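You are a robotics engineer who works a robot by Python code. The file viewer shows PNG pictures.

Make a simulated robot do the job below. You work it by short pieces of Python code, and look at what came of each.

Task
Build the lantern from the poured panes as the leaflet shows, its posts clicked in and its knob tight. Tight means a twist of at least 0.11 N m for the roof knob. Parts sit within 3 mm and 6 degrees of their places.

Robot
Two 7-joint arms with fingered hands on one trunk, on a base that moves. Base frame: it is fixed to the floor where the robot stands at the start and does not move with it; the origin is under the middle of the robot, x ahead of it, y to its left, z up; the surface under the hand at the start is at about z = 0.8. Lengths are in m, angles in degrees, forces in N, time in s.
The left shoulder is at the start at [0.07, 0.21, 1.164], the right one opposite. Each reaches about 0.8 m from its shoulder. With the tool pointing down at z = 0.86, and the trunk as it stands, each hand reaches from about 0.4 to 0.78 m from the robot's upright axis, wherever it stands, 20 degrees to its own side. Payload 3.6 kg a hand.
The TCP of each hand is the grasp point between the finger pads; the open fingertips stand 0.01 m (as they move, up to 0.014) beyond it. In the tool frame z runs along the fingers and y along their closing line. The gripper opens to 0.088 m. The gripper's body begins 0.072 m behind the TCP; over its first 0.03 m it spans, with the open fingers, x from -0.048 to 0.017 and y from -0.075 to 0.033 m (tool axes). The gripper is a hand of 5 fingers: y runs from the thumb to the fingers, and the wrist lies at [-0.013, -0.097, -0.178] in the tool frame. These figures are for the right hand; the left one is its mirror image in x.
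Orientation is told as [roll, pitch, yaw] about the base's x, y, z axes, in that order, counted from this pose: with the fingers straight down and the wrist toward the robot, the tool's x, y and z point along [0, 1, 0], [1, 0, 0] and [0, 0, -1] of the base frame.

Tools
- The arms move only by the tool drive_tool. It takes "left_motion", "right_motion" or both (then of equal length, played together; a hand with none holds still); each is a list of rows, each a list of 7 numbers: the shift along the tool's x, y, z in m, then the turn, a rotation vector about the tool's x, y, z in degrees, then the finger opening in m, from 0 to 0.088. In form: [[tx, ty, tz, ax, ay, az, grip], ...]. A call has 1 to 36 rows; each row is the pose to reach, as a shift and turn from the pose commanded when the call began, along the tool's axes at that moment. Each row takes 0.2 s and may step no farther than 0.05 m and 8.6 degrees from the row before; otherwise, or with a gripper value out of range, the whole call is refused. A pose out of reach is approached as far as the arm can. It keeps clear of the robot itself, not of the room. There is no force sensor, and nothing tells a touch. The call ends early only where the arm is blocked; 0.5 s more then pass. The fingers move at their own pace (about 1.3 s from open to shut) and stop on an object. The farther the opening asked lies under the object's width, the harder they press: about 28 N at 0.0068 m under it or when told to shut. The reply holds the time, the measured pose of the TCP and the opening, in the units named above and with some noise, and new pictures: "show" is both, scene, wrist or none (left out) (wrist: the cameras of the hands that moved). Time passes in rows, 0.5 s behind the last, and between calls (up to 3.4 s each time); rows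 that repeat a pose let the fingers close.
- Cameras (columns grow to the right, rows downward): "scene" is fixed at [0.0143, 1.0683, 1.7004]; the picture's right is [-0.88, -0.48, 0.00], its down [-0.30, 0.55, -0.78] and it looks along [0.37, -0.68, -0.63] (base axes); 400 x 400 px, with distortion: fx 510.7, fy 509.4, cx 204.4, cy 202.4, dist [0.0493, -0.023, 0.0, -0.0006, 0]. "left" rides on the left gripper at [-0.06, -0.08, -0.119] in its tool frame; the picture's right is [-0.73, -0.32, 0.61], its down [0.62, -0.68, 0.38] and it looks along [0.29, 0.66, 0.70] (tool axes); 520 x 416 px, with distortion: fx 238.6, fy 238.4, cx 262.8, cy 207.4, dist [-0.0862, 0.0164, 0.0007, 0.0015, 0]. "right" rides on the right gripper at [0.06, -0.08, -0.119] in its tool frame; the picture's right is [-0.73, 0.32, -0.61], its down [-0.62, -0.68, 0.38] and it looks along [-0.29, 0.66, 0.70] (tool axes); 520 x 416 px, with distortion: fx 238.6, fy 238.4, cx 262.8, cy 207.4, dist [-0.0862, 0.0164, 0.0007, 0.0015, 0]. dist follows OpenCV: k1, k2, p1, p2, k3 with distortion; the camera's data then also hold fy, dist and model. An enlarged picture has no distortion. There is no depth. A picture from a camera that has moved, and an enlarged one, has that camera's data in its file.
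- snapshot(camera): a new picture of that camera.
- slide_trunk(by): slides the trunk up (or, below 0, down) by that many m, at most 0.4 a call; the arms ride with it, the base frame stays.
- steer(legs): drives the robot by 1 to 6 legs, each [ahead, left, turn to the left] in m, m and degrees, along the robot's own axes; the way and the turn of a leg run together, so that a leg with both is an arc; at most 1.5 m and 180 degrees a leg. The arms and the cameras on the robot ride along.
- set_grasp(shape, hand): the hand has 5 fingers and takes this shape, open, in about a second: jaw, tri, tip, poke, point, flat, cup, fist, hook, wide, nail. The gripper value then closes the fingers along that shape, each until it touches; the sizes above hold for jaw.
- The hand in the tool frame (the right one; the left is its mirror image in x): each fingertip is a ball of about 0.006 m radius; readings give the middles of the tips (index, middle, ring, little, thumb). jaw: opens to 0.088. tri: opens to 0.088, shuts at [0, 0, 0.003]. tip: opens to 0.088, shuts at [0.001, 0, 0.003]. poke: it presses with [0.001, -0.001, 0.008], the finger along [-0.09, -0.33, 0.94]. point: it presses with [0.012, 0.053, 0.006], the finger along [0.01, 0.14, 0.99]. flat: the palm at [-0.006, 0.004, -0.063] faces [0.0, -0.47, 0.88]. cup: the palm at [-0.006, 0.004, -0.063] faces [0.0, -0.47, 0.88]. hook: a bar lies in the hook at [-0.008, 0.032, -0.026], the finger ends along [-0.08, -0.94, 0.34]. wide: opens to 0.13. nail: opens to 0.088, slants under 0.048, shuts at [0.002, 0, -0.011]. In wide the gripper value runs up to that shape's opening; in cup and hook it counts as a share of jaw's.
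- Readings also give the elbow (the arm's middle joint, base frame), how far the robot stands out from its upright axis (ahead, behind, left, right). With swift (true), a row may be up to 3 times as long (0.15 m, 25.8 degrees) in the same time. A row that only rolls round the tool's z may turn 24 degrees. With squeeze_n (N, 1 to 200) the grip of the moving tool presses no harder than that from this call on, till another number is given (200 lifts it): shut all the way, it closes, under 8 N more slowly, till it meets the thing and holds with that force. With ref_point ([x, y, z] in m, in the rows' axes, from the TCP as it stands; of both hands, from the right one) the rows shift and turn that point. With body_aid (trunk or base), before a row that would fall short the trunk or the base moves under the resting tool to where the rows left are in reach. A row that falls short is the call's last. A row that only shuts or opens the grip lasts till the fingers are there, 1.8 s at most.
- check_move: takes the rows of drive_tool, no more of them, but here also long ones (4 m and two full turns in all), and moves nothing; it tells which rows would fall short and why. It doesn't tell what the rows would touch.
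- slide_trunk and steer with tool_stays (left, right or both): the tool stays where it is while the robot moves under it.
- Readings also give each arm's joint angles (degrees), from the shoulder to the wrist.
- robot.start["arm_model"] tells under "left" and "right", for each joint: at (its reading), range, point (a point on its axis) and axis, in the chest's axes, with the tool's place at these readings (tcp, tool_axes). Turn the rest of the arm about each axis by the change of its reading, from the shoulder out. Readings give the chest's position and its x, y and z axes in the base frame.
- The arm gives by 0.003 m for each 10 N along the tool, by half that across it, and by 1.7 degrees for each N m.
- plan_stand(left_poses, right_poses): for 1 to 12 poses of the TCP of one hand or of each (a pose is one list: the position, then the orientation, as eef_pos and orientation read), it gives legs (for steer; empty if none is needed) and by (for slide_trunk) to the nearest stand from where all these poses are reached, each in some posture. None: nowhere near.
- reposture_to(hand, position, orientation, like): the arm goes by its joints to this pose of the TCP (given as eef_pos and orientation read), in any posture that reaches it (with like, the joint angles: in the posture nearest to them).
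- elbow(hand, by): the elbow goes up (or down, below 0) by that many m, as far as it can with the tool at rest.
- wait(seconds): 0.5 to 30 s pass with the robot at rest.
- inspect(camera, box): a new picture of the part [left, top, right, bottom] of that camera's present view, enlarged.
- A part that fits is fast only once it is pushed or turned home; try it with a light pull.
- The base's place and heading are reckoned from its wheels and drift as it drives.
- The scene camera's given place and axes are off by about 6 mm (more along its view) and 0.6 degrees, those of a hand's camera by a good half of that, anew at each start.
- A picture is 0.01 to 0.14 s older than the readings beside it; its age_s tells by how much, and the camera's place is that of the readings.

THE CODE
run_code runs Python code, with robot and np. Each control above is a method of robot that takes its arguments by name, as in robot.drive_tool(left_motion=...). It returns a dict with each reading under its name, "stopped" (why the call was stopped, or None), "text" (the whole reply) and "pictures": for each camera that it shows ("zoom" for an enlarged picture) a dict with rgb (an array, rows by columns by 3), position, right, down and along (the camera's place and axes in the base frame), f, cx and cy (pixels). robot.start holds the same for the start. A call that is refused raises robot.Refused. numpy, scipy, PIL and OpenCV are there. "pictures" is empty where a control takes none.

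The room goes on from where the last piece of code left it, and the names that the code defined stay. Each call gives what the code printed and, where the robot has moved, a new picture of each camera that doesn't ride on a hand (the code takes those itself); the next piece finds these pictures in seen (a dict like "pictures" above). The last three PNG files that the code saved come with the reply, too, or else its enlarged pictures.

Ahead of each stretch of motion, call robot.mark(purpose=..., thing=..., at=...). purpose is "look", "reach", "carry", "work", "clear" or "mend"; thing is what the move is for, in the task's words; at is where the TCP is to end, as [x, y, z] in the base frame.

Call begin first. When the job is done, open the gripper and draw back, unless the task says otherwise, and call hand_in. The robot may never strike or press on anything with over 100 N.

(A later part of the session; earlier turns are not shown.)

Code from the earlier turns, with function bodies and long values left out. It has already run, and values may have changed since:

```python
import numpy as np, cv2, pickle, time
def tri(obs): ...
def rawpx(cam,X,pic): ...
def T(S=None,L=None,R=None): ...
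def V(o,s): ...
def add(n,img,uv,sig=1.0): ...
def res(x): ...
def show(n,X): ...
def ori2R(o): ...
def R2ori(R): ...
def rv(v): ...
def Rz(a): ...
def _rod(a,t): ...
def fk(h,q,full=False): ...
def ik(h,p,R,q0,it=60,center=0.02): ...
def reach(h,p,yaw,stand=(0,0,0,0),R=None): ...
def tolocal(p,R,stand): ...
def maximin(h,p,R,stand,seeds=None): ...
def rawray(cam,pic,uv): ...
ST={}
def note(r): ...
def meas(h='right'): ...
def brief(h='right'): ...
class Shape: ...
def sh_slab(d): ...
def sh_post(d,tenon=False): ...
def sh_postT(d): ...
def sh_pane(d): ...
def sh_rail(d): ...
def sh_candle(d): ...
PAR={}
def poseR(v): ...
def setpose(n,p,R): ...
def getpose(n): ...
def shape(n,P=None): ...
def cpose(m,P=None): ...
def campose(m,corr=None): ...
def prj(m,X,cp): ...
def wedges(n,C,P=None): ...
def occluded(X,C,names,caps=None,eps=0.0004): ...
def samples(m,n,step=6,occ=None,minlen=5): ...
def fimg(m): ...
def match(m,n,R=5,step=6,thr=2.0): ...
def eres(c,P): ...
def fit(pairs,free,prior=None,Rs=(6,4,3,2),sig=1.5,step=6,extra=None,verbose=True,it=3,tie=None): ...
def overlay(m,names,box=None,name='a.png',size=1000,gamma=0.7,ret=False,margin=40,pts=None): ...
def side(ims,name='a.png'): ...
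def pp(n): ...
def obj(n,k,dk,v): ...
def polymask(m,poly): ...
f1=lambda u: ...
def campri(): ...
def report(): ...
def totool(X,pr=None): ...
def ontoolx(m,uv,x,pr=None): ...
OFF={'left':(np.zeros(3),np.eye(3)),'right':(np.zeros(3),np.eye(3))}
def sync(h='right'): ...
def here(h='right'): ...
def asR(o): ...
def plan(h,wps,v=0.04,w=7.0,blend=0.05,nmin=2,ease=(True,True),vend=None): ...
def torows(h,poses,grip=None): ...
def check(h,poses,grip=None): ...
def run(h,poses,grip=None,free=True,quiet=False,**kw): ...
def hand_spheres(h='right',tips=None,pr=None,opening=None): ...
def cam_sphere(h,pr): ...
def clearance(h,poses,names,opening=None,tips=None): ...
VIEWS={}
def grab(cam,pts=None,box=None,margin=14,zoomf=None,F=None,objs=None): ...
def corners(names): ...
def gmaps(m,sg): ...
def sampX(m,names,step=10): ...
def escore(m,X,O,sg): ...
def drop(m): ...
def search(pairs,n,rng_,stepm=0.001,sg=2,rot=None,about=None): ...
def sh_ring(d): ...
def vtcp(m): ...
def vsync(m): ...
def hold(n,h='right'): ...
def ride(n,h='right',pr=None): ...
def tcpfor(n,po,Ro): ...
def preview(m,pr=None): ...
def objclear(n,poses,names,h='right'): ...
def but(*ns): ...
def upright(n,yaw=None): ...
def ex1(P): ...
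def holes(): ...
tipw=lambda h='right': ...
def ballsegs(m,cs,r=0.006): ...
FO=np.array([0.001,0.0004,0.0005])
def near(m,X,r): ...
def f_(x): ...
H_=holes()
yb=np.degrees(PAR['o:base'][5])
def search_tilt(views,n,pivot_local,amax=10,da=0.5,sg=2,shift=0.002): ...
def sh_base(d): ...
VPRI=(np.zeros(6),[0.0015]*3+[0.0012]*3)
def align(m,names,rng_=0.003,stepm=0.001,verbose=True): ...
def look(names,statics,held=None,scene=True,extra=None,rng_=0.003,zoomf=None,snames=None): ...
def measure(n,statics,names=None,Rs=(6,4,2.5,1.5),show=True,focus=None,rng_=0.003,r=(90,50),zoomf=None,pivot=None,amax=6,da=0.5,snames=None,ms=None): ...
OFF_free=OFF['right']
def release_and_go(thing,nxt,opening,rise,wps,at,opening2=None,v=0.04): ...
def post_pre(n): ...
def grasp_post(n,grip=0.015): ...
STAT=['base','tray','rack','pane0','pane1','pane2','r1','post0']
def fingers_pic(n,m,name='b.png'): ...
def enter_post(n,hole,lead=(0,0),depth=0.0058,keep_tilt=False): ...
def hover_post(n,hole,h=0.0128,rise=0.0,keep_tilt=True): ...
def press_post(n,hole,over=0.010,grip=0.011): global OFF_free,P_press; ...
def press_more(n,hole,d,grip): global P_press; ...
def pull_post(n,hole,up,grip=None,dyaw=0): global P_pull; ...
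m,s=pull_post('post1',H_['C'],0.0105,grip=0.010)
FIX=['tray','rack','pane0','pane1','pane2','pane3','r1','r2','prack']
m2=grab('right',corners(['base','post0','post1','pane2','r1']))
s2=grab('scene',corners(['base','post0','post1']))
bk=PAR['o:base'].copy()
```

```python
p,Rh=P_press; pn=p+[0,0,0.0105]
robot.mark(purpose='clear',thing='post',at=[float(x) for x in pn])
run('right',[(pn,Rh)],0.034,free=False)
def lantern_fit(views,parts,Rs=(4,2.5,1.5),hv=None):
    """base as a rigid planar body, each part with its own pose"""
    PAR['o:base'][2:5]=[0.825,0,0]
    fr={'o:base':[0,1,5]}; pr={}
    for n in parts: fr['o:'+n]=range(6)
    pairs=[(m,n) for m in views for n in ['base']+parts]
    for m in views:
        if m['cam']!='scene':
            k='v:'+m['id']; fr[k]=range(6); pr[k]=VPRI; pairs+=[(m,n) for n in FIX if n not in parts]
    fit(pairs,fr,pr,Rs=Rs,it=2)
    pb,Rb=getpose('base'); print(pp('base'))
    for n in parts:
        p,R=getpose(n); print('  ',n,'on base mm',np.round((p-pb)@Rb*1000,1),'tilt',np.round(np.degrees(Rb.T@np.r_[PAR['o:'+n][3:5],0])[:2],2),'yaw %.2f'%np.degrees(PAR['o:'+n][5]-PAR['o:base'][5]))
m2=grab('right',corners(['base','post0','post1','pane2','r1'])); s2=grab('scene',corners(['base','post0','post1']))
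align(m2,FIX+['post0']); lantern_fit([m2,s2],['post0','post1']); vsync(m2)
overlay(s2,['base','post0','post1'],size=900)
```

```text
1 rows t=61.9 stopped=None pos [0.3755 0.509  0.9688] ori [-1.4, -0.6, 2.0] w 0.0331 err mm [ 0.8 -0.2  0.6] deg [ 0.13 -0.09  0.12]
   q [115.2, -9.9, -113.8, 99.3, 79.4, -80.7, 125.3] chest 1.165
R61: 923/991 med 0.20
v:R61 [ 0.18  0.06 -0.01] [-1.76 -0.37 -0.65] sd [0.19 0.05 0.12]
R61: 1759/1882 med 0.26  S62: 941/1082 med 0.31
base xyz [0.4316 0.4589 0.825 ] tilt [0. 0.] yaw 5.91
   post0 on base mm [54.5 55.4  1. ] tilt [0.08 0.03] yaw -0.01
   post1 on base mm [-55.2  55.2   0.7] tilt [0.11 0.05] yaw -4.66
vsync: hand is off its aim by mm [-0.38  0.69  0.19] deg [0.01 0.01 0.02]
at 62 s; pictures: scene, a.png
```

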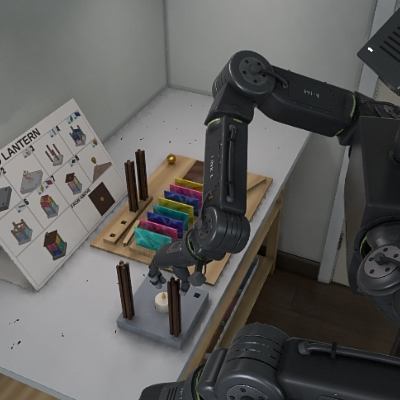

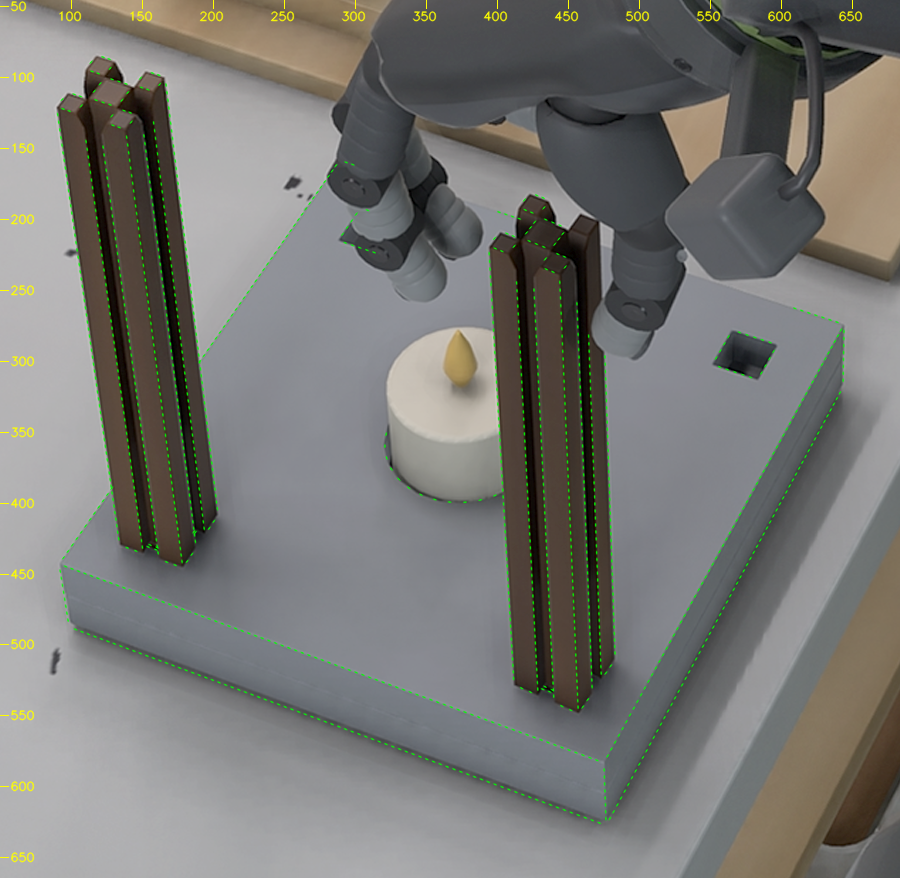

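```python
yb=np.degrees(PAR['o:base'][5]); H_=holes()
po,Ro=getpose('post1'); y1=np.degrees(PAR['o:post1'][5]); c=np.r_[po[:2],0.9685]
def at_axis(c,y): R=asR(y); return (c-R@FO,R)
ps=[at_axis(c,y1+0.7),at_axis(c,y1+0.7)]+[at_axis(c,y1+0.7)]+[at_axis(c,y1+a) for a in (3,5.5,7)]
print(check('right',ps)[:30])
robot.mark(purpose='mend',thing='post',at=[float(x) for x in c])
run('right',ps,[0.034,0.011,0.011,0.011,0.011,0.011],free=False); print(ST['right_fingertips'])
m2=grab('right',corners(['base','post0','post1','pane2','r1'])); s2=grab('scene',corners(['base','post0','post1']))
align(m2,FIX+['post0']); PAR['o:post1'][5]+=np.radians(2); lantern_fit([m2,s2],['post0','post1'],Rs=(6,4,2.5,1.5)); 
fingers_pic('post1',m2,'a.png')
```

```text
every row is in reach
right fi
6 rows t=64.5 stopped=None pos [0.3725 0.5057 0.9675] ori [0.2, -0.3, 7.7] w 0.0124 err mm [ 1.8 -1.4 -1.5] deg [ 0.24 -0.27 -0.55]
   q [112.7, -5.8, -111.2, 103.9, 73.4, -80.5, 122.9] chest 1.163
[[0.0071, 0.0134, 0.0037], [-0.0069, 0.0123, 0.0043], [-0.0212, -0.0054, -0.0543], [-0.0307, -0.0054, -0.0585], [0.0003, -0.0096, 0.0021]]
R63: 1025/1091 med 0.17
v:R63 [0.06 0.02 0.03] [-0.37  0.95 -0.47] sd [0.18 0.05 0.11]
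R63: 1843/1973 med 0.25  S64: 980/1102 med 0.31
base xyz [0.4316 0.4589 0.825 ] tilt [0. 0.] yaw 5.93
   post0 on base mm [54.7 55.2  0.8] tilt [0.09 0.05] yaw 0.05
   post1 on base mm [-55.3  55.2   0.7] tilt [ 0.07 -0.02] yaw -4.55
at 64 s; pictures: scene, a.png
```

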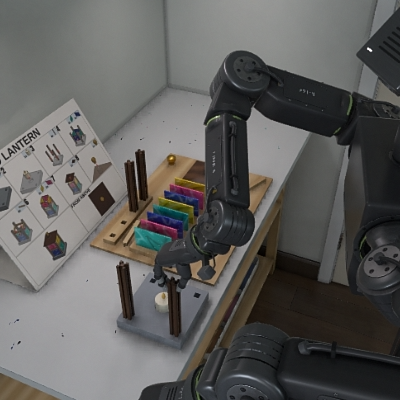

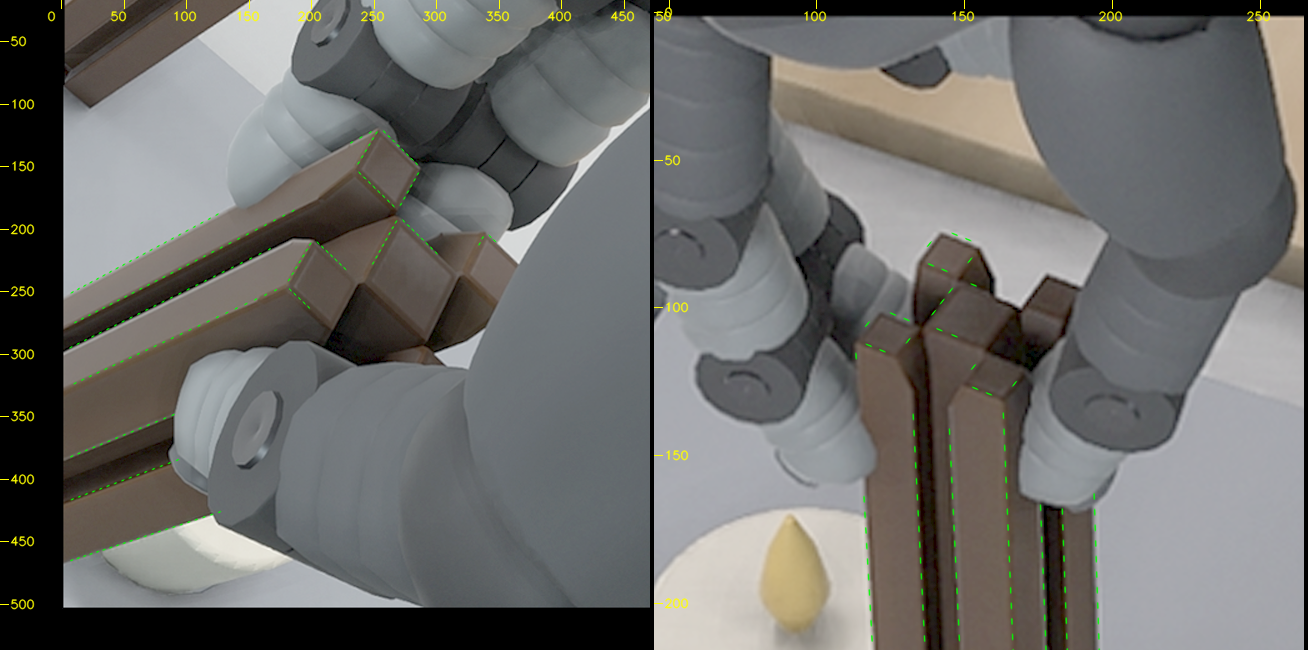

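```python
vsync(m2); OFF['right']=(OFF['right'][0],OFF['right'][1])
def post_pre(n):
    p,_=getpose(n); y=np.degrees(PAR['o:'+n][5]); Rg=asR(y); g=np.r_[p[:2],p[2]+PAR['d:post'][4]-0.012]-Rg@FO; return g,Rg
g,Rg=post_pre('post2'); pre=g+[0,0,0.027]
release_and_go('post','post',0.04,0.032,[((here()[0]+pre)/2+[0,0,0.035],None,0.1),(pre+[0,0,0.012],Rg,0.012),(pre,Rg)],g)
m,_=look(['post2','post3','pane2','pane5'],but('candle'),scene=False)
overlay(m,['post2','post3','prack'],size=500)
```

```text
vsync: hand is off its aim by mm [ 1.01 -1.01 -0.31] deg [ 0.17 -0.2  -0.56]
post1 15.6mm@row0/s16, post2 15.7mm@row14/s42, post3 37.3mm@row14/s42, post0 45.8mm@row2/s29, pane4 112.7mm@row14/s16
15 rows t=70.6 stopped=None pos [0.6798 0.2172 0.9932] ori [-0.2, 0.1, 5.9] w 0.0395 err mm [0.6 1.  0.5] deg [-0.21  0.08  0.39]
   q [112.6, 44.2, -122.5, 89.3, 71.9, -54.4, 66.0] chest 1.165
R67: 2317/2635 med 0.40
v:R67 [-0.07  0.09 -0.02] [-1.86  0.21 -0.45] sd [0.05 0.04 0.05]
vsync: hand is off its aim by mm [-0.12  0.32  0.09] deg [-0.3   0.08  0.4 ]
at 71 s; pictures: scene, a.png
```

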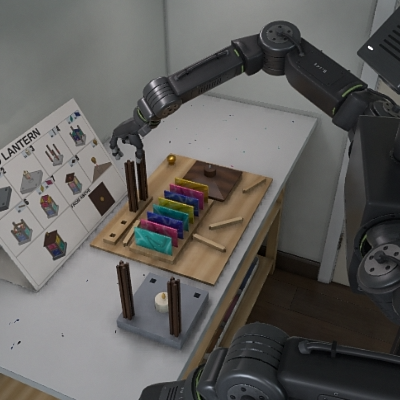

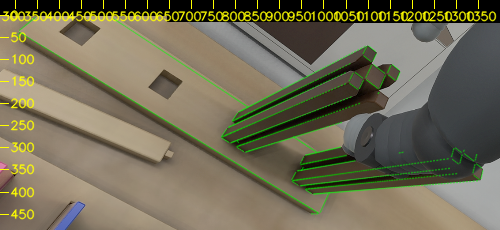

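```python
grasp_post('post2',0.011)
p0,Rh=here(); pt,Rt=tcpfor('post2',H_['A']+[0,0,0.022],Rz(yb))
ps=plan('right',[(p0+[0,0,0.1],Rh,0.05),(pt+[0.03,-0.03,0.065],Rt,0.05),(pt,Rt)],v=0.035)
print(len(ps),check('right',ps)[:30]); print(clearance('right',ps,but('post2'))); print(objclear('post2',ps[2:],but()))
```

```text
7 rows t=73.4 stopped=None pos [0.6803 0.2161 0.9662] ori [0.5, -0.1, 5.4] w 0.0118 err mm [ 1.1 -0.1  0.5] deg [ 0.51 -0.05 -0.11]
   q [109.3, 44.4, -122.8, 89.5, 68.1, -52.1, 69.6] chest 1.165
[[0.0087, 0.0086, 0.0031], [-0.0082, 0.0094, 0.0021], [-0.0208, -0.0059, -0.0497], [-0.0303, -0.0057, -0.0559], [0.0011, -0.0124, 0.0018]]
R68: 1920/2302 med 0.50
v:R68 [-0.   -0.05 -0.05] [-1.78 -0.41 -0.48] sd [0.05 0.04 0.05]
vsync: hand is off its aim by mm [-0.11  0.02 -0.29] deg [ 0.34 -0.1  -0.15]
R68: 225/429 med 0.59  S69: 259/310 med 0.43
post2 xyz [0.6786 0.2168 0.8248] tilt [-0.31 -1.2 ] yaw 6.37
post2 in hand: mm [ -0.19  -0.73 140.56] tilt/turn deg [-0.76 -1.02  1.01]
15 every row is in reach
right fi
post3 25.0mm@row0/s64, post0 87.4mm@row14/s29, pane4 101.8mm@row0/s16, pane3 102.6mm@row0/s16, pane5 109.6mm@row0/s16
base 12.8mm@row12, pane0 29.9mm@row5, pane1 31.7mm@row4, post3 36.5mm@row0, pane2 38.8mm@row4
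at 73 s; pictures: scene, a.png
```

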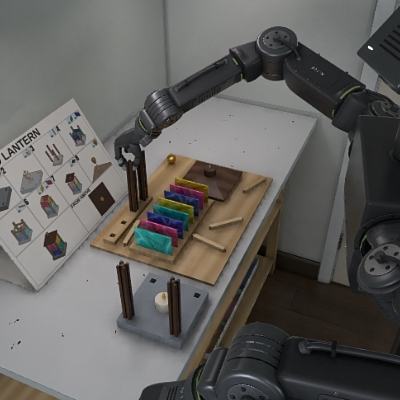

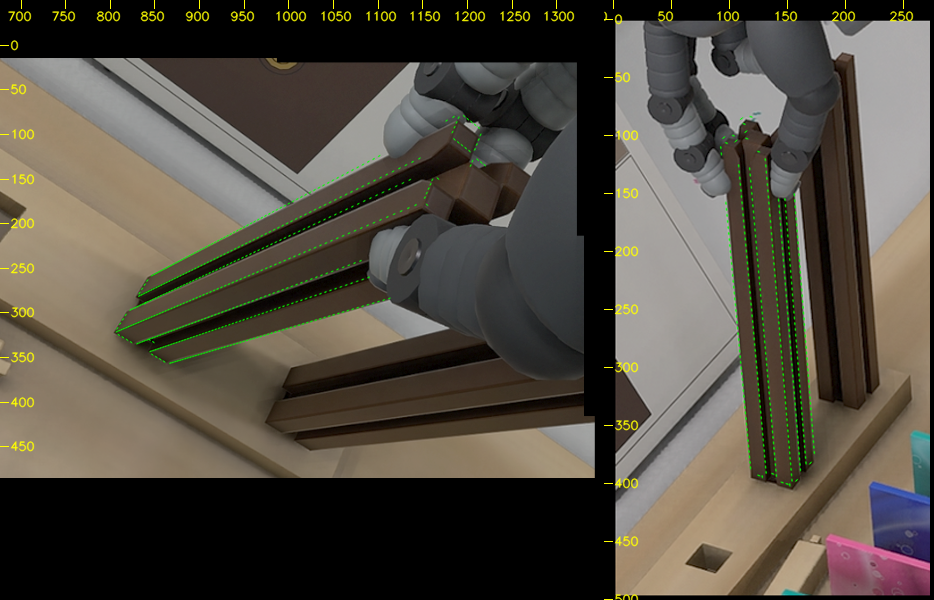

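```python
ids=list(VIEWS); m,s=VIEWS[ids[-2]],VIEWS[ids[-1]]
setpose('post2',[0.6795,0.2172,0.822],Rz(5.5))
print(search_tilt([m,s],'post2',[0,0,0],3,0.25,sg=1,shift=0.001))
fit([(m,'post2'),(s,'post2')],{'o:post2':range(6)},Rs=(4,3,2)); print(pp('post2')); hold('post2')
k='v:'+m['id']; fit([(m,n) for n in but('candle')],{k:range(6)},{k:VPRI},Rs=(2,),verbose=2)
fingers_pic('post2',m,'a.png')
```

```text
(array([ 0.   , -0.001,  0.001]), np.float64(-0.25), np.float64(-1.5))
R68: 396/412 med 0.22  S69: 303/306 med 0.28
post2 xyz [0.6789 0.2168 0.8229] tilt [ 0.04 -1.26] yaw 6.54
post2 in hand: mm [ -0.24  -0.38 142.51] tilt/turn deg [-0.42 -1.12  1.18]
R68:post2: 398/413 med 0.22  R68:post3: 332/430 med 0.35  R68:pane0: 29/33 med 0.19  R68:pane1: 83/194 med 1.47  R68:pane2: 197/253 med 0.56  R68:pane3: 188/200 med 0.26  R68:pane4: 148/148 med 0.60  R68:pane5: 112/112 med 0.64  R68:pane6: 70/70 med 0.60  R68:pane7: 38/38 med 0.54  R68:tray: 67/72 med 0.33  R68:rack: 226/227 med 0.44  R68:prack: 167/251 med 0.59  R68:r4: 253/266 med 0.33
at 73 s; pictures: a.png
```

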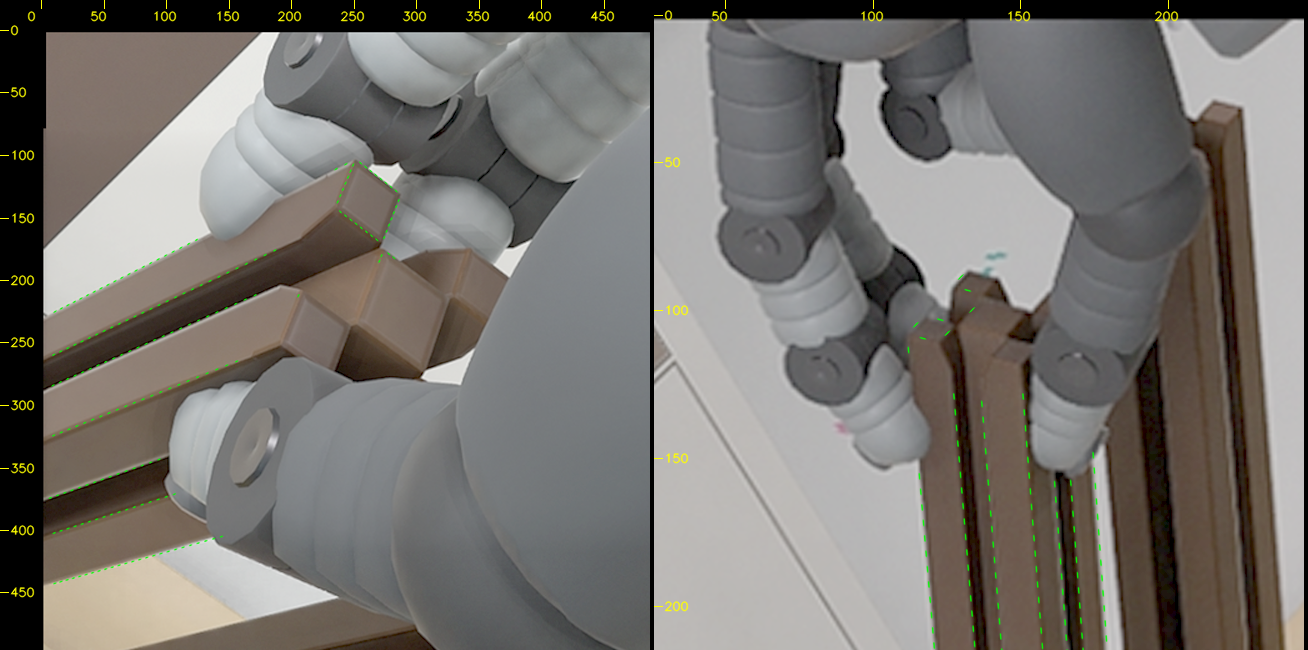

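```python
p0,Rh=here(); pt,Rt=tcpfor('post2',H_['A']+[0,0,0.023],Rz(yb))
ps=plan('right',[(p0+[0,0,0.1],Rh,0.05),(pt+[0.03,-0.03,0.065],Rt,0.05),(pt,Rt)],v=0.035)
robot.mark(purpose='carry',thing='post',at=[float(v) for v in pt-[0,0,0.023]])
run('right',ps,free=False); print(ST['right_fingertips']); ride('post2')
STAT=['base','tray','rack','pane0','pane1','pane2','r1','post0','post1']
def find_post(n,hole,amax=8):
    m,s=look([n,'base','pane0'],STAT,n,snames=[n,'base'])
    print('search',search_tilt([m,s],n,[0,0,0.143],amax,0.5))
    fit([(m,n),(s,n)],{'o:'+n:range(6)},Rs=(6,4,2.5),verbose=False)
    print(search([m,s],n,[0,0,0.007],0.0005,sg=0.5))
    m,s=measure(n,STAT,focus=hole+[0,0,0.012],ms=(m,s),Rs=(4,2.5)); print('off hole mm',(getpose(n)[0]-hole)*1000); return m,s
m,s=find_post('post2',H_['A']); fingers_pic('post2',m)
```

```text
15 rows t=76.9 stopped=None pos [0.4965 0.4091 0.9916] ori [0.5, 1.2, 5.1] w 0.0099 err mm [ 1.3 -0.3  1.1] deg [0.08 0.09 0.36]
   q [118.1, 15.9, -120.2, 106.9, 73.2, -69.0, 108.0] chest 1.163
[[0.0072, 0.0089, 0.0047], [-0.0085, 0.0115, 0.0031], [-0.0207, -0.0053, -0.0477], [-0.0311, -0.0077, -0.0523], [0.0001, -0.015, 0.0028]]
R72: 1178/1391 med 0.39
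v:R72 [-0.15 -0.18  0.13] [-1.04 -0.43  0.21] sd [0.09 0.07 0.06]
vsync: hand is off its aim by mm [-0.42  0.23 -0.04] deg [-0.07 -0.09  0.38]
search (array([-0.001,  0.   , -0.002]), np.float64(-6.0), np.float64(0.5))
[ 0.  0. -0.]
R72: 1927/2155 med 0.32  S73: 384/392 med 0.35
vsync: hand is off its aim by mm [ 0.11  0.1  -0.03] deg [-0.03  0.03 -0.01]
post2 xyz [0.4904 0.3948 0.8465] tilt [-6.15  0.12] yaw 8.92 sd [0.09 0.08 0.22]
post2 in hand: mm [-15.2   -3.06 143.91] tilt/turn deg [-6.43 -0.19  3.76]
off hole mm [ -1.5336 -15.0704  21.4875]
at 77 s; pictures: scene, a.png, b.png
```

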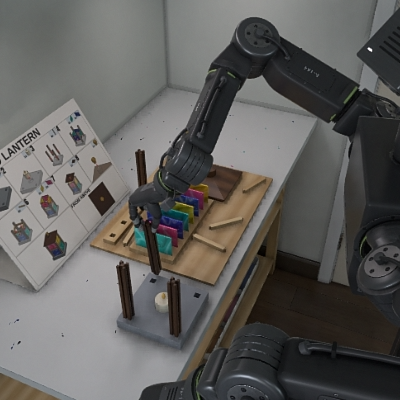

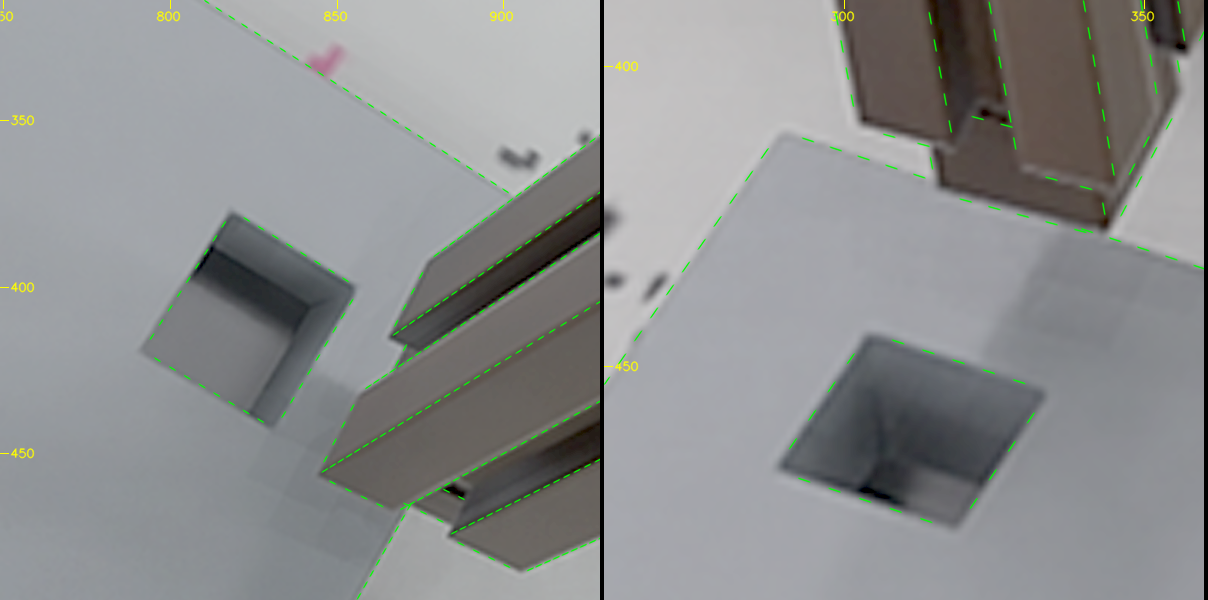

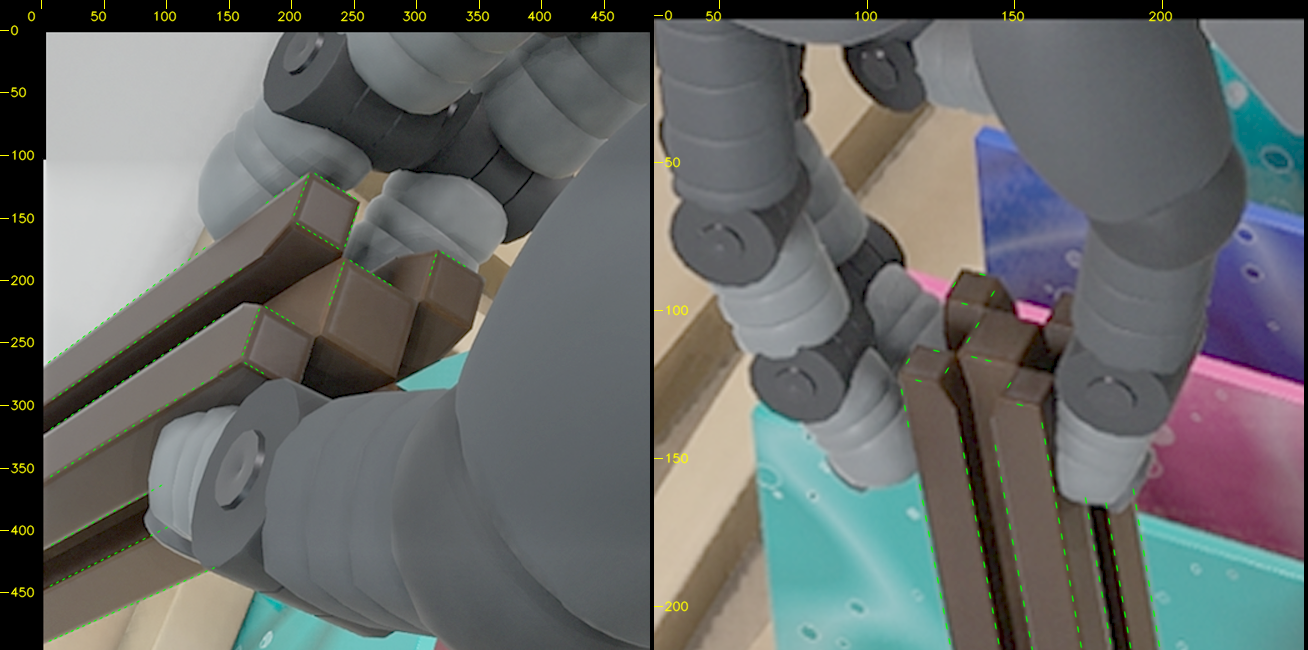

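```python
lantern_fit([m,s],['post0','post1','post2'],Rs=(2.5,1.5)); vsync(m); hold('post2'); H_=holes(); yb=np.degrees(PAR['o:base'][5])
def hover2(n,hole,h=0.0145):
    pt,Rt=tcpfor(n,hole+[0,0,h],Rz(yb)); ps=plan('right',[(pt,Rt)],v=0.006,w=2.5); c=check('right',ps); assert c.startswith('every'),c
    robot.mark(purpose='carry',thing='post',at=[float(v) for v in pt-[0,0,h]])
    run('right',ps,free=False); ride(n)
    m,s=measure(n,STAT,focus=hole+[0,0,0.008],pivot=[0,0,0.145],amax=3); print('off hole mm',(getpose(n)[0]-hole)*1000); return m,s
m,s=hover2('post2',H_['A'])
```

```text
R72: 1709/1851 med 0.27  S73: 1382/1481 med 0.30
base xyz [0.4316 0.4588 0.825 ] tilt [0. 0.] yaw 5.88
   post0 on base mm [55.  55.   0.4] tilt [0.03 0.01] yaw 0.67
   post1 on base mm [-55.1  55.    0.2] tilt [0.11 0.08] yaw -3.99
   post2 on base mm [ 52.  -69.9  21.5] tilt [-6.02  0.86] yaw 3.04
vsync: hand is off its aim by mm [ 0.52 -0.44 -0.15] deg [ 0.08  0.16 -0.03]
post2 in hand: mm [-15.16  -3.08 143.78] tilt/turn deg [-6.44 -0.22  3.77]
7 rows t=78.8 stopped=None pos [0.4966 0.4082 0.9857] ori [6.3, 0.3, 1.7] w 0.0099 err mm [ 0.4 -0.6  1.7] deg [-0.13 -0.14 -0.43]
   q [117.1, 18.0, -120.8, 109.8, 68.4, -67.3, 116.6] chest 1.163
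R76: 1195/1382 med 0.27
v:R76 [ 0.03 -0.04  0.04] [-0.5  -1.51  0.22] sd [0.07 0.06 0.05]
vsync: hand is off its aim by mm [ 0.05 -0.43  0.55] deg [-0.29 -0.19 -0.43]
search (array([0., 0., 0.]), np.float64(-1.5), np.float64(0.0))
R76: 1922/2144 med 0.28  S77: 411/413 med 0.37
vsync: hand is off its aim by mm [-0.01 -0.   -0.  ] deg [-0. -0. -0.]
post2 xyz [0.4916 0.4054 0.8402] tilt [-1.57  0.15] yaw 5.18 sd [0.09 0.07 0.2 ]
post2 in hand: mm [-18.26  -4.1  143.28] tilt/turn deg [-7.7   0.17  3.48]
off hole mm [-0.4035 -4.3101 15.1993]
at 79 s; pictures: scene, a.png
```

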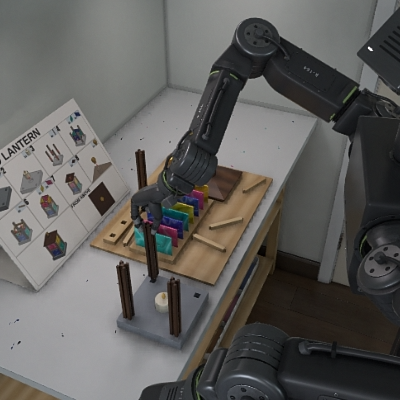

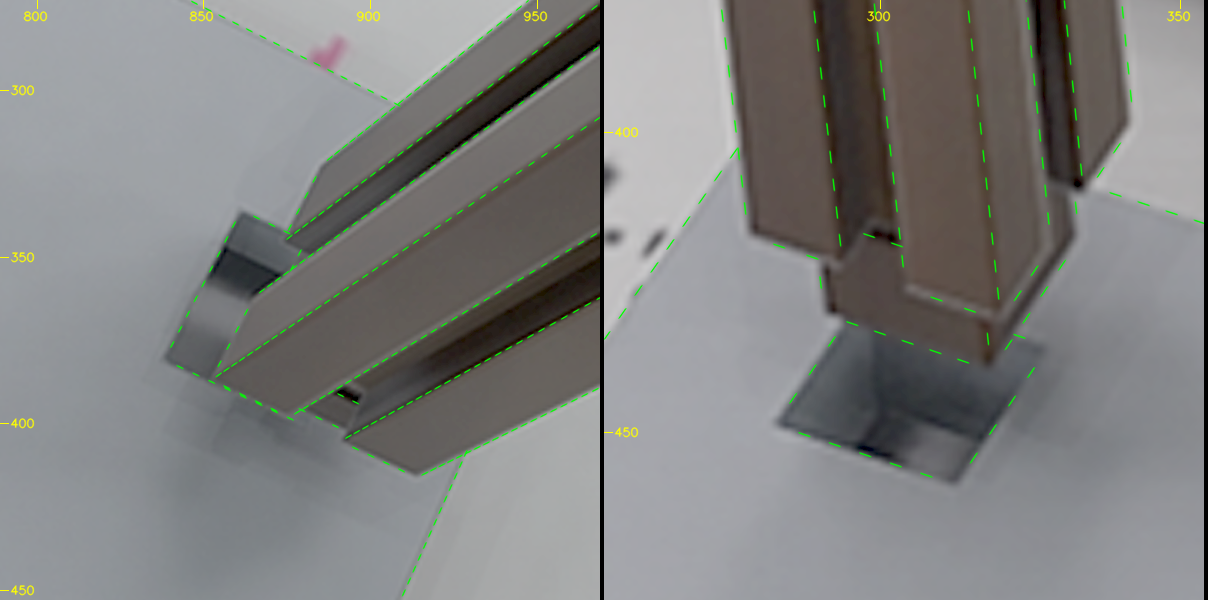

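```python
m,s=hover_post('post2',H_['A'],h=0.0133)
```

```text
2 rows t=79.5 stopped=None pos [0.496  0.4131 0.982 ] ori [6.4, 0.6, 2.5] w 0.0099 err mm [-0.7  0.3 -0.7] deg [0.25 0.33 0.1 ]
   q [116.5, 17.6, -120.6, 109.1, 68.2, -66.6, 115.9] chest 1.163
R78: 1280/1473 med 0.29
v:R78 [-0.   -0.07 -0.06] [-0.42 -0.66 -0.47] sd [0.06 0.05 0.05]
vsync: hand is off its aim by mm [-0.67  0.17 -0.84] deg [0.18 0.3  0.13]
search (array([0., 0., 0.]), np.float64(0.0), np.float64(0.0))
R78: 2016/2233 med 0.29  S79: 405/411 med 0.36
vsync: hand is off its aim by mm [-0.01 -0.01 -0.  ] deg [ 0. -0. -0.]
post2 xyz [0.4906 0.41   0.8376] tilt [-1.53  0.41] yaw 6.06 sd [0.09 0.07 0.19]
post2 in hand: mm [-18.59  -4.07 143.16] tilt/turn deg [-7.84  0.15  3.53]
off hole mm [-1.3827  0.2796 12.5595]
at 80 s; pictures: scene, a.png
```

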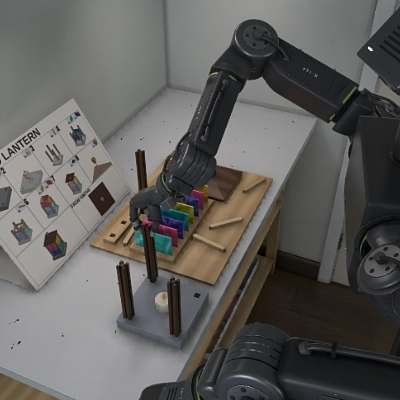

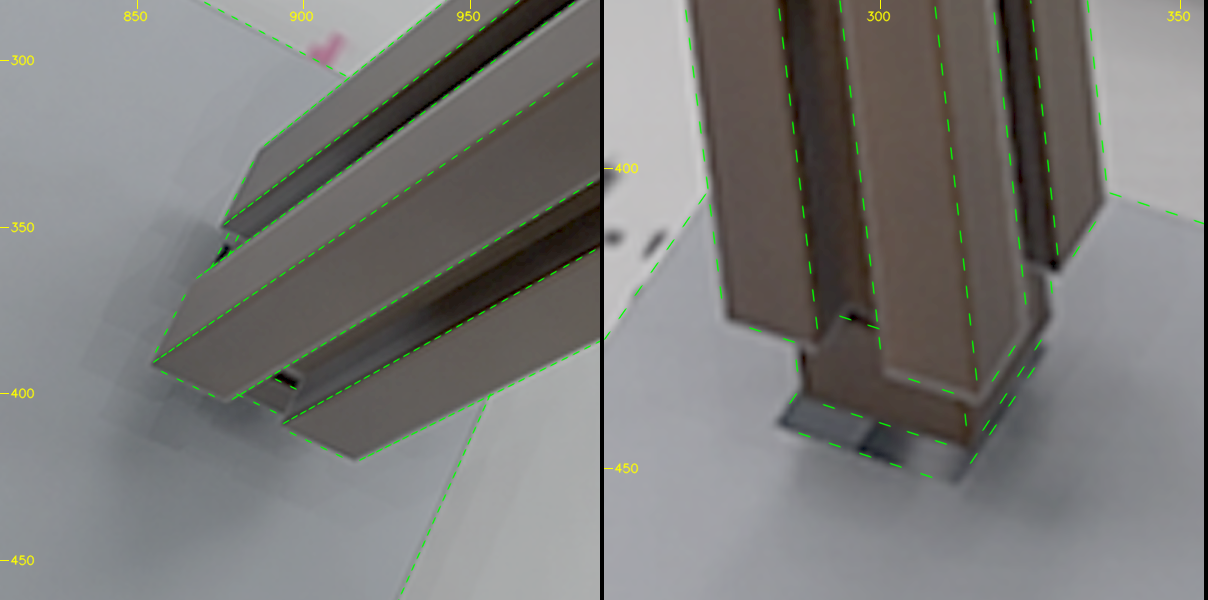

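```python
def enter_post(n,hole,lead=(0,0),depth=0.004,keep_tilt=True):
    v=PAR['o:'+n]; Ro=(rv([v[3],v[4],0]) if keep_tilt else np.eye(3))@Rz(yb); h0=v[2]-hole[2]
    pa,Rt=tcpfor(n,hole+[lead[0],lead[1],h0],Ro); pe,_=tcpfor(n,hole+[lead[0],lead[1],depth],Ro)
    robot.mark(purpose='carry',thing='post',at=[float(x) for x in pe-[0,0,depth]])
    zs=[pa[2]-0.0005]+list(np.linspace(pa[2],pe[2],int(np.ceil((pa[2]-pe[2])/0.003))+1)[1:])
    ps=[(pa,Rt)]+[(np.r_[pa[:2],z],Rt) for z in zs]
    c=check('right',ps); assert c.startswith('every'),c
    run('right',ps,free=False); ride(n); print(ST['right_fingertips'])
    m,s=look([n,'base','pane0'],STAT,n,snames=[n,'base'])
    print('search',search_tilt([m,s],n,[0,0,0.143],2,0.5)); fit([(m,n),(s,n)],{'o:'+n:range(6)},Rs=(5,3),verbose=False); print(search([m,s],n,[0,0,0.008],0.0005,sg=0.5))
    m,s=measure(n,STAT,focus=hole+[0,0,0.008],ms=(m,s),Rs=(4,2.5)); print('off hole mm',(getpose(n)[0]-hole)*1000); return m,s
m,s=enter_post('post2',H_['A'])
```

```text
5 rows t=81.0 stopped=None pos [0.4976 0.4141 0.9736] ori [6.4, 0.6, 2.6] w 0.0099 err mm [0.2 1.5 0.3] deg [0.07 0.04 0.25]
   q [115.5, 17.5, -121.1, 108.9, 66.9, -66.3, 116.4] chest 1.163
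[[0.0076, 0.0085, 0.004], [-0.0085, 0.0115, 0.0031], [-0.0203, -0.0055, -0.0475], [-0.0311, -0.0077, -0.0523], [0.0001, -0.015, 0.0028]]
R80: 1174/1389 med 0.28
v:R80 [-0.04  0.04  0.07] [-1.03 -0.78 -0.8 ] sd [0.06 0.05 0.05]
vsync: hand is off its aim by mm [ 0.14 -0.09  0.13] deg [-0.   -0.04  0.27]
search (array([0., 0., 0.]), np.float64(0.0), np.float64(0.0))
[0. 0. 0.]
R80: 1872/2119 med 0.30  S81: 381/385 med 0.35
vsync: hand is off its aim by mm [ 0.01  0.01 -0.01] deg [-0.  0. -0.]
post2 xyz [0.4922 0.4096 0.8291] tilt [-1.53  0.41] yaw 6.11 sd [0.09 0.07 0.21]
post2 in hand: mm [-18.55  -4.16 143.17] tilt/turn deg [-7.83  0.19  3.48]
off hole mm [ 0.1534 -0.0871  4.1127]
at 81 s; pictures: scene, a.png
```

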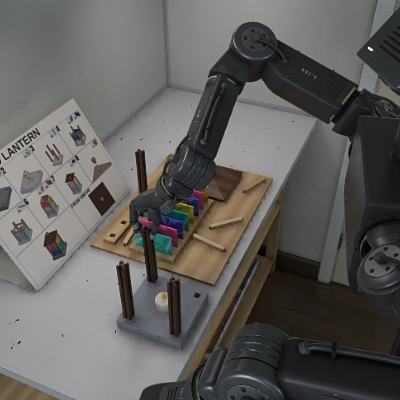

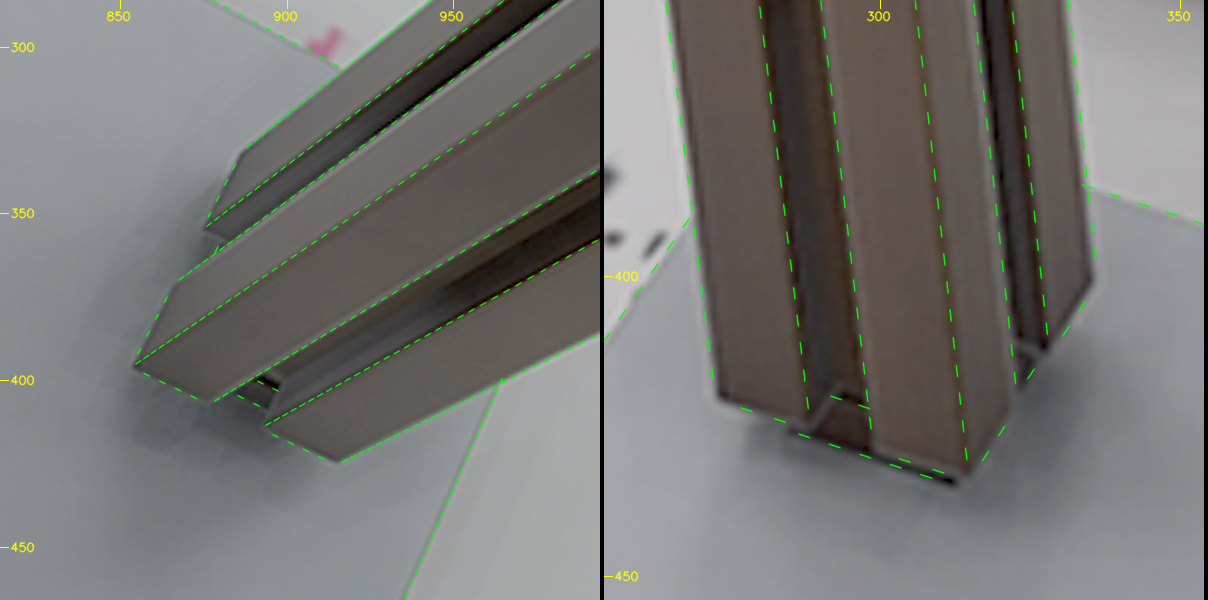

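```python
def press_post(n,hole,over=0.007):
    global OFF_free,P_press
    p0,Rh=here(); OFF_free=OFF['right']; h0=getpose(n)[0][2]-hole[2]
    pa,Rt=tcpfor(n,hole+[0,0,h0-0.001],Rz(yb)); tot=h0-0.0015+over; k=int(np.ceil(tot/0.003))
    ps=[(pa,Rt)]+[(pa-[0,0,d],Rt) for d in np.linspace(0,tot,k+1)[1:]]
    c=check('right',ps); assert c.startswith('every'),c
    robot.mark(purpose='work',thing='post',at=[float(x) for x in pa-[0,0,h0-0.001]])
    run('right',ps,free=False); print(ST['right_fingertips']); P_press=ps[-1]
    m,s=look([n,'base','pane0'],STAT,snames=[n,'base']); give=here()[0][2]-P_press[0][2]
    setpose(n,hole+[0,0,0.001],Rz(yb))
    m,s=measure(n,STAT,focus=hole+[0,0,0.008],ms=(m,s)); print('off hole mm',(getpose(n)[0]-hole)*1000,'arm gave mm',give*1000); OFF['right']=OFF_free; return give
gv=press_post('post2',H_['A'])
```

```text
5 rows t=82.4 stopped=None pos [0.4969 0.4093 0.9658] ori [7.9, -0.1, 2.0] w 0.0102 err mm [0.6 0.5 2.9] deg [ 0.07 -0.14 -0.4 ]
   q [114.3, 18.4, -121.7, 110.6, 63.4, -66.1, 119.9] chest 1.164
[[0.0066, 0.0113, 0.0043], [-0.0085, 0.0115, 0.0031], [-0.0203, -0.0055, -0.0475], [-0.0311, -0.0077, -0.0523], [0.0003, -0.0143, 0.003]]
R82: 1208/1366 med 0.30
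v:R82 [-0.05  0.02  0.05] [-1.85 -0.09  0.05] sd [0.06 0.05 0.05]
vsync: hand is off its aim by mm [-0.62  0.05  1.38] deg [-0.03 -0.15 -0.32]
R82: 1931/2136 med 0.31  S83: 393/398 med 0.33
vsync: hand is off its aim by mm [ 0.01  0.   -0.01] deg [-0.  0. -0.]
post2 xyz [0.492  0.4097 0.8253] tilt [ 0.02 -0.01] yaw 5.78 sd [0.09 0.07 0.18]
post2 in hand: mm [-17.85  -3.94 137.78] tilt/turn deg [-7.78  0.34  3.68]
off hole mm [-0.0278 -0.031   0.2994] arm gave mm 1.3815689596491376
at 82 s; pictures: scene, a.png
```

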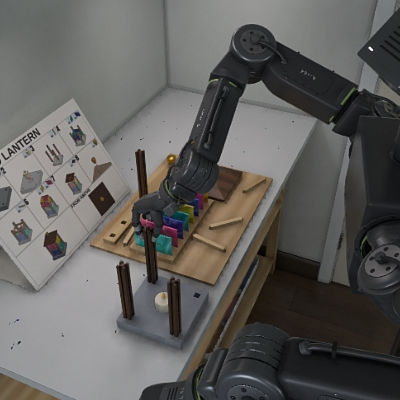

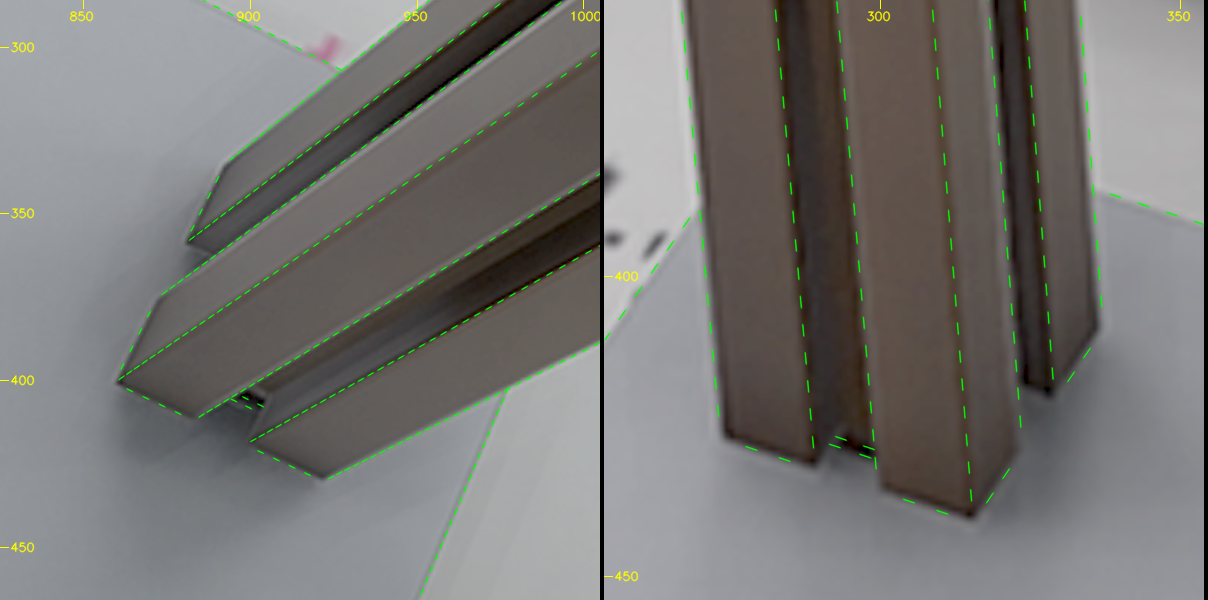

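```python
def pull_post(n,hole,up):
    p,Rh=P_press
    robot.mark(purpose='work',thing='post',at=[float(x) for x in p+[0,0,up]])
    run('right',[(p+[0,0,up*u],Rh) for u in (0.5,1)],free=False); print(ST['right_fingertips'])
    m,s=look([n,'base','pane0'],STAT,snames=[n,'base']); give=here()[0][2]-(p[2]+up)
    print(search([m,s],n,[0,0,0.005],0.0005,sg=0.5))
    m,s=measure(n,STAT,focus=hole+[0,0,0.008],ms=(m,s)); print('off hole mm',(getpose(n)[0]-hole)*1000,'arm gave mm',give*1000); OFF['right']=OFF_free; return m,s
m,s=pull_post('post2',H_['A'],0.007)
```

```text
2 rows t=83.4 stopped=None pos [0.4973 0.408  0.9696] ori [7.9, -0.3, 2.1] w 0.0117 err mm [ 1.  -0.8 -0.3] deg [ 0.08 -0.34 -0.3 ]
   q [115.6, 18.3, -122.1, 110.9, 64.3, -65.7, 119.8] chest 1.163
[[0.007, 0.0093, 0.0039], [-0.0085, 0.0115, 0.0031], [-0.0203, -0.0055, -0.0475], [-0.0311, -0.0077, -0.0523], [-0.0002, -0.0159, 0.0031]]
R84: 1186/1335 med 0.31
v:R84 [-0.02 -0.02  0.01] [-0.61 -1.76 -0.74] sd [0.07 0.06 0.05]
vsync: hand is off its aim by mm [ 0.05 -0.26 -1.01] deg [ 0.   -0.32 -0.31]
[ 0.      0.     -0.0005]
R84: 1900/2095 med 0.31  S85: 394/404 med 0.34
vsync: hand is off its aim by mm [ 0.02  0.02 -0.01] deg [-0.01  0.01 -0.  ]
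post2 xyz [0.492  0.4097 0.8253] tilt [ 0.06 -0.  ] yaw 5.77 sd [0.09 0.07 0.2 ]
post2 in hand: mm [-18.19  -5.06 142.38] tilt/turn deg [-7.75  0.52  3.66]
off hole mm [-0.0406 -0.0128  0.2897] arm gave mm -1.0113111236663697
at 83 s; pictures: scene, a.png
```

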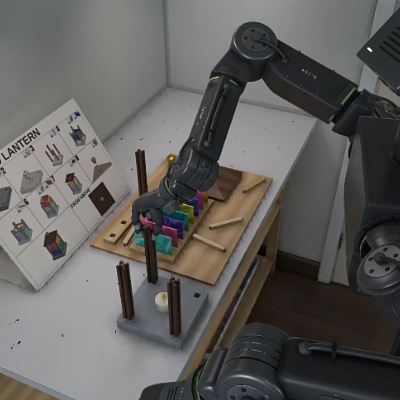

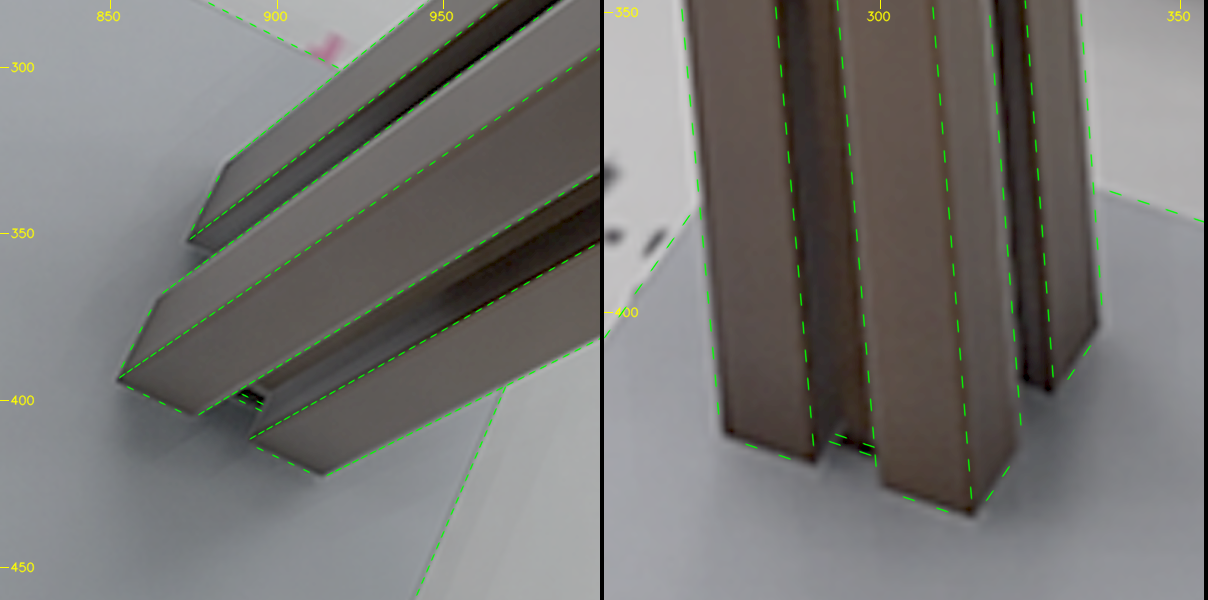

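```python
P_press=(P_press[0]+[0,0,0.007],P_press[1])
m,s=pull_post('post2',H_['A'],0.0035)
```

```text
2 rows t=84.3 stopped=None pos [0.498  0.4091 0.9714] ori [7.9, -0.3, 2.1] w 0.0112 err mm [ 1.7  0.3 -2. ] deg [ 0.08 -0.34 -0.3 ]
   q [115.9, 18.4, -121.8, 110.9, 64.7, -65.8, 119.5] chest 1.163
[[0.0067, 0.0084, 0.0032], [-0.008, 0.0096, 0.0024], [-0.0209, -0.0058, -0.0508], [-0.0297, -0.0075, -0.0551], [0.0003, -0.0148, 0.0027]]
R86: 1173/1355 med 0.31
v:R86 [-0.    0.1   0.02] [-1.22 -0.2  -0.07] sd [0.07 0.06 0.05]
vsync: hand is off its aim by mm [-0.06 -0.02 -1.64] deg [ 0.01 -0.34 -0.31]
[ 0.  0. -0.]
R86: 1875/2098 med 0.32  S87: 397/401 med 0.33
vsync: hand is off its aim by mm [ 0.02  0.02 -0.01] deg [-0.01  0.01 -0.  ]
post2 xyz [0.492  0.4097 0.8253] tilt [0.05 0.03] yaw 5.71 sd [0.09 0.07 0.22]
post2 in hand: mm [-18.87  -5.02 145.22] tilt/turn deg [-7.77  0.56  3.59]
off hole mm [-0.0271 -0.0376  0.2571] arm gave mm -1.640545878351718
at 84 s; pictures: scene, a.png
```

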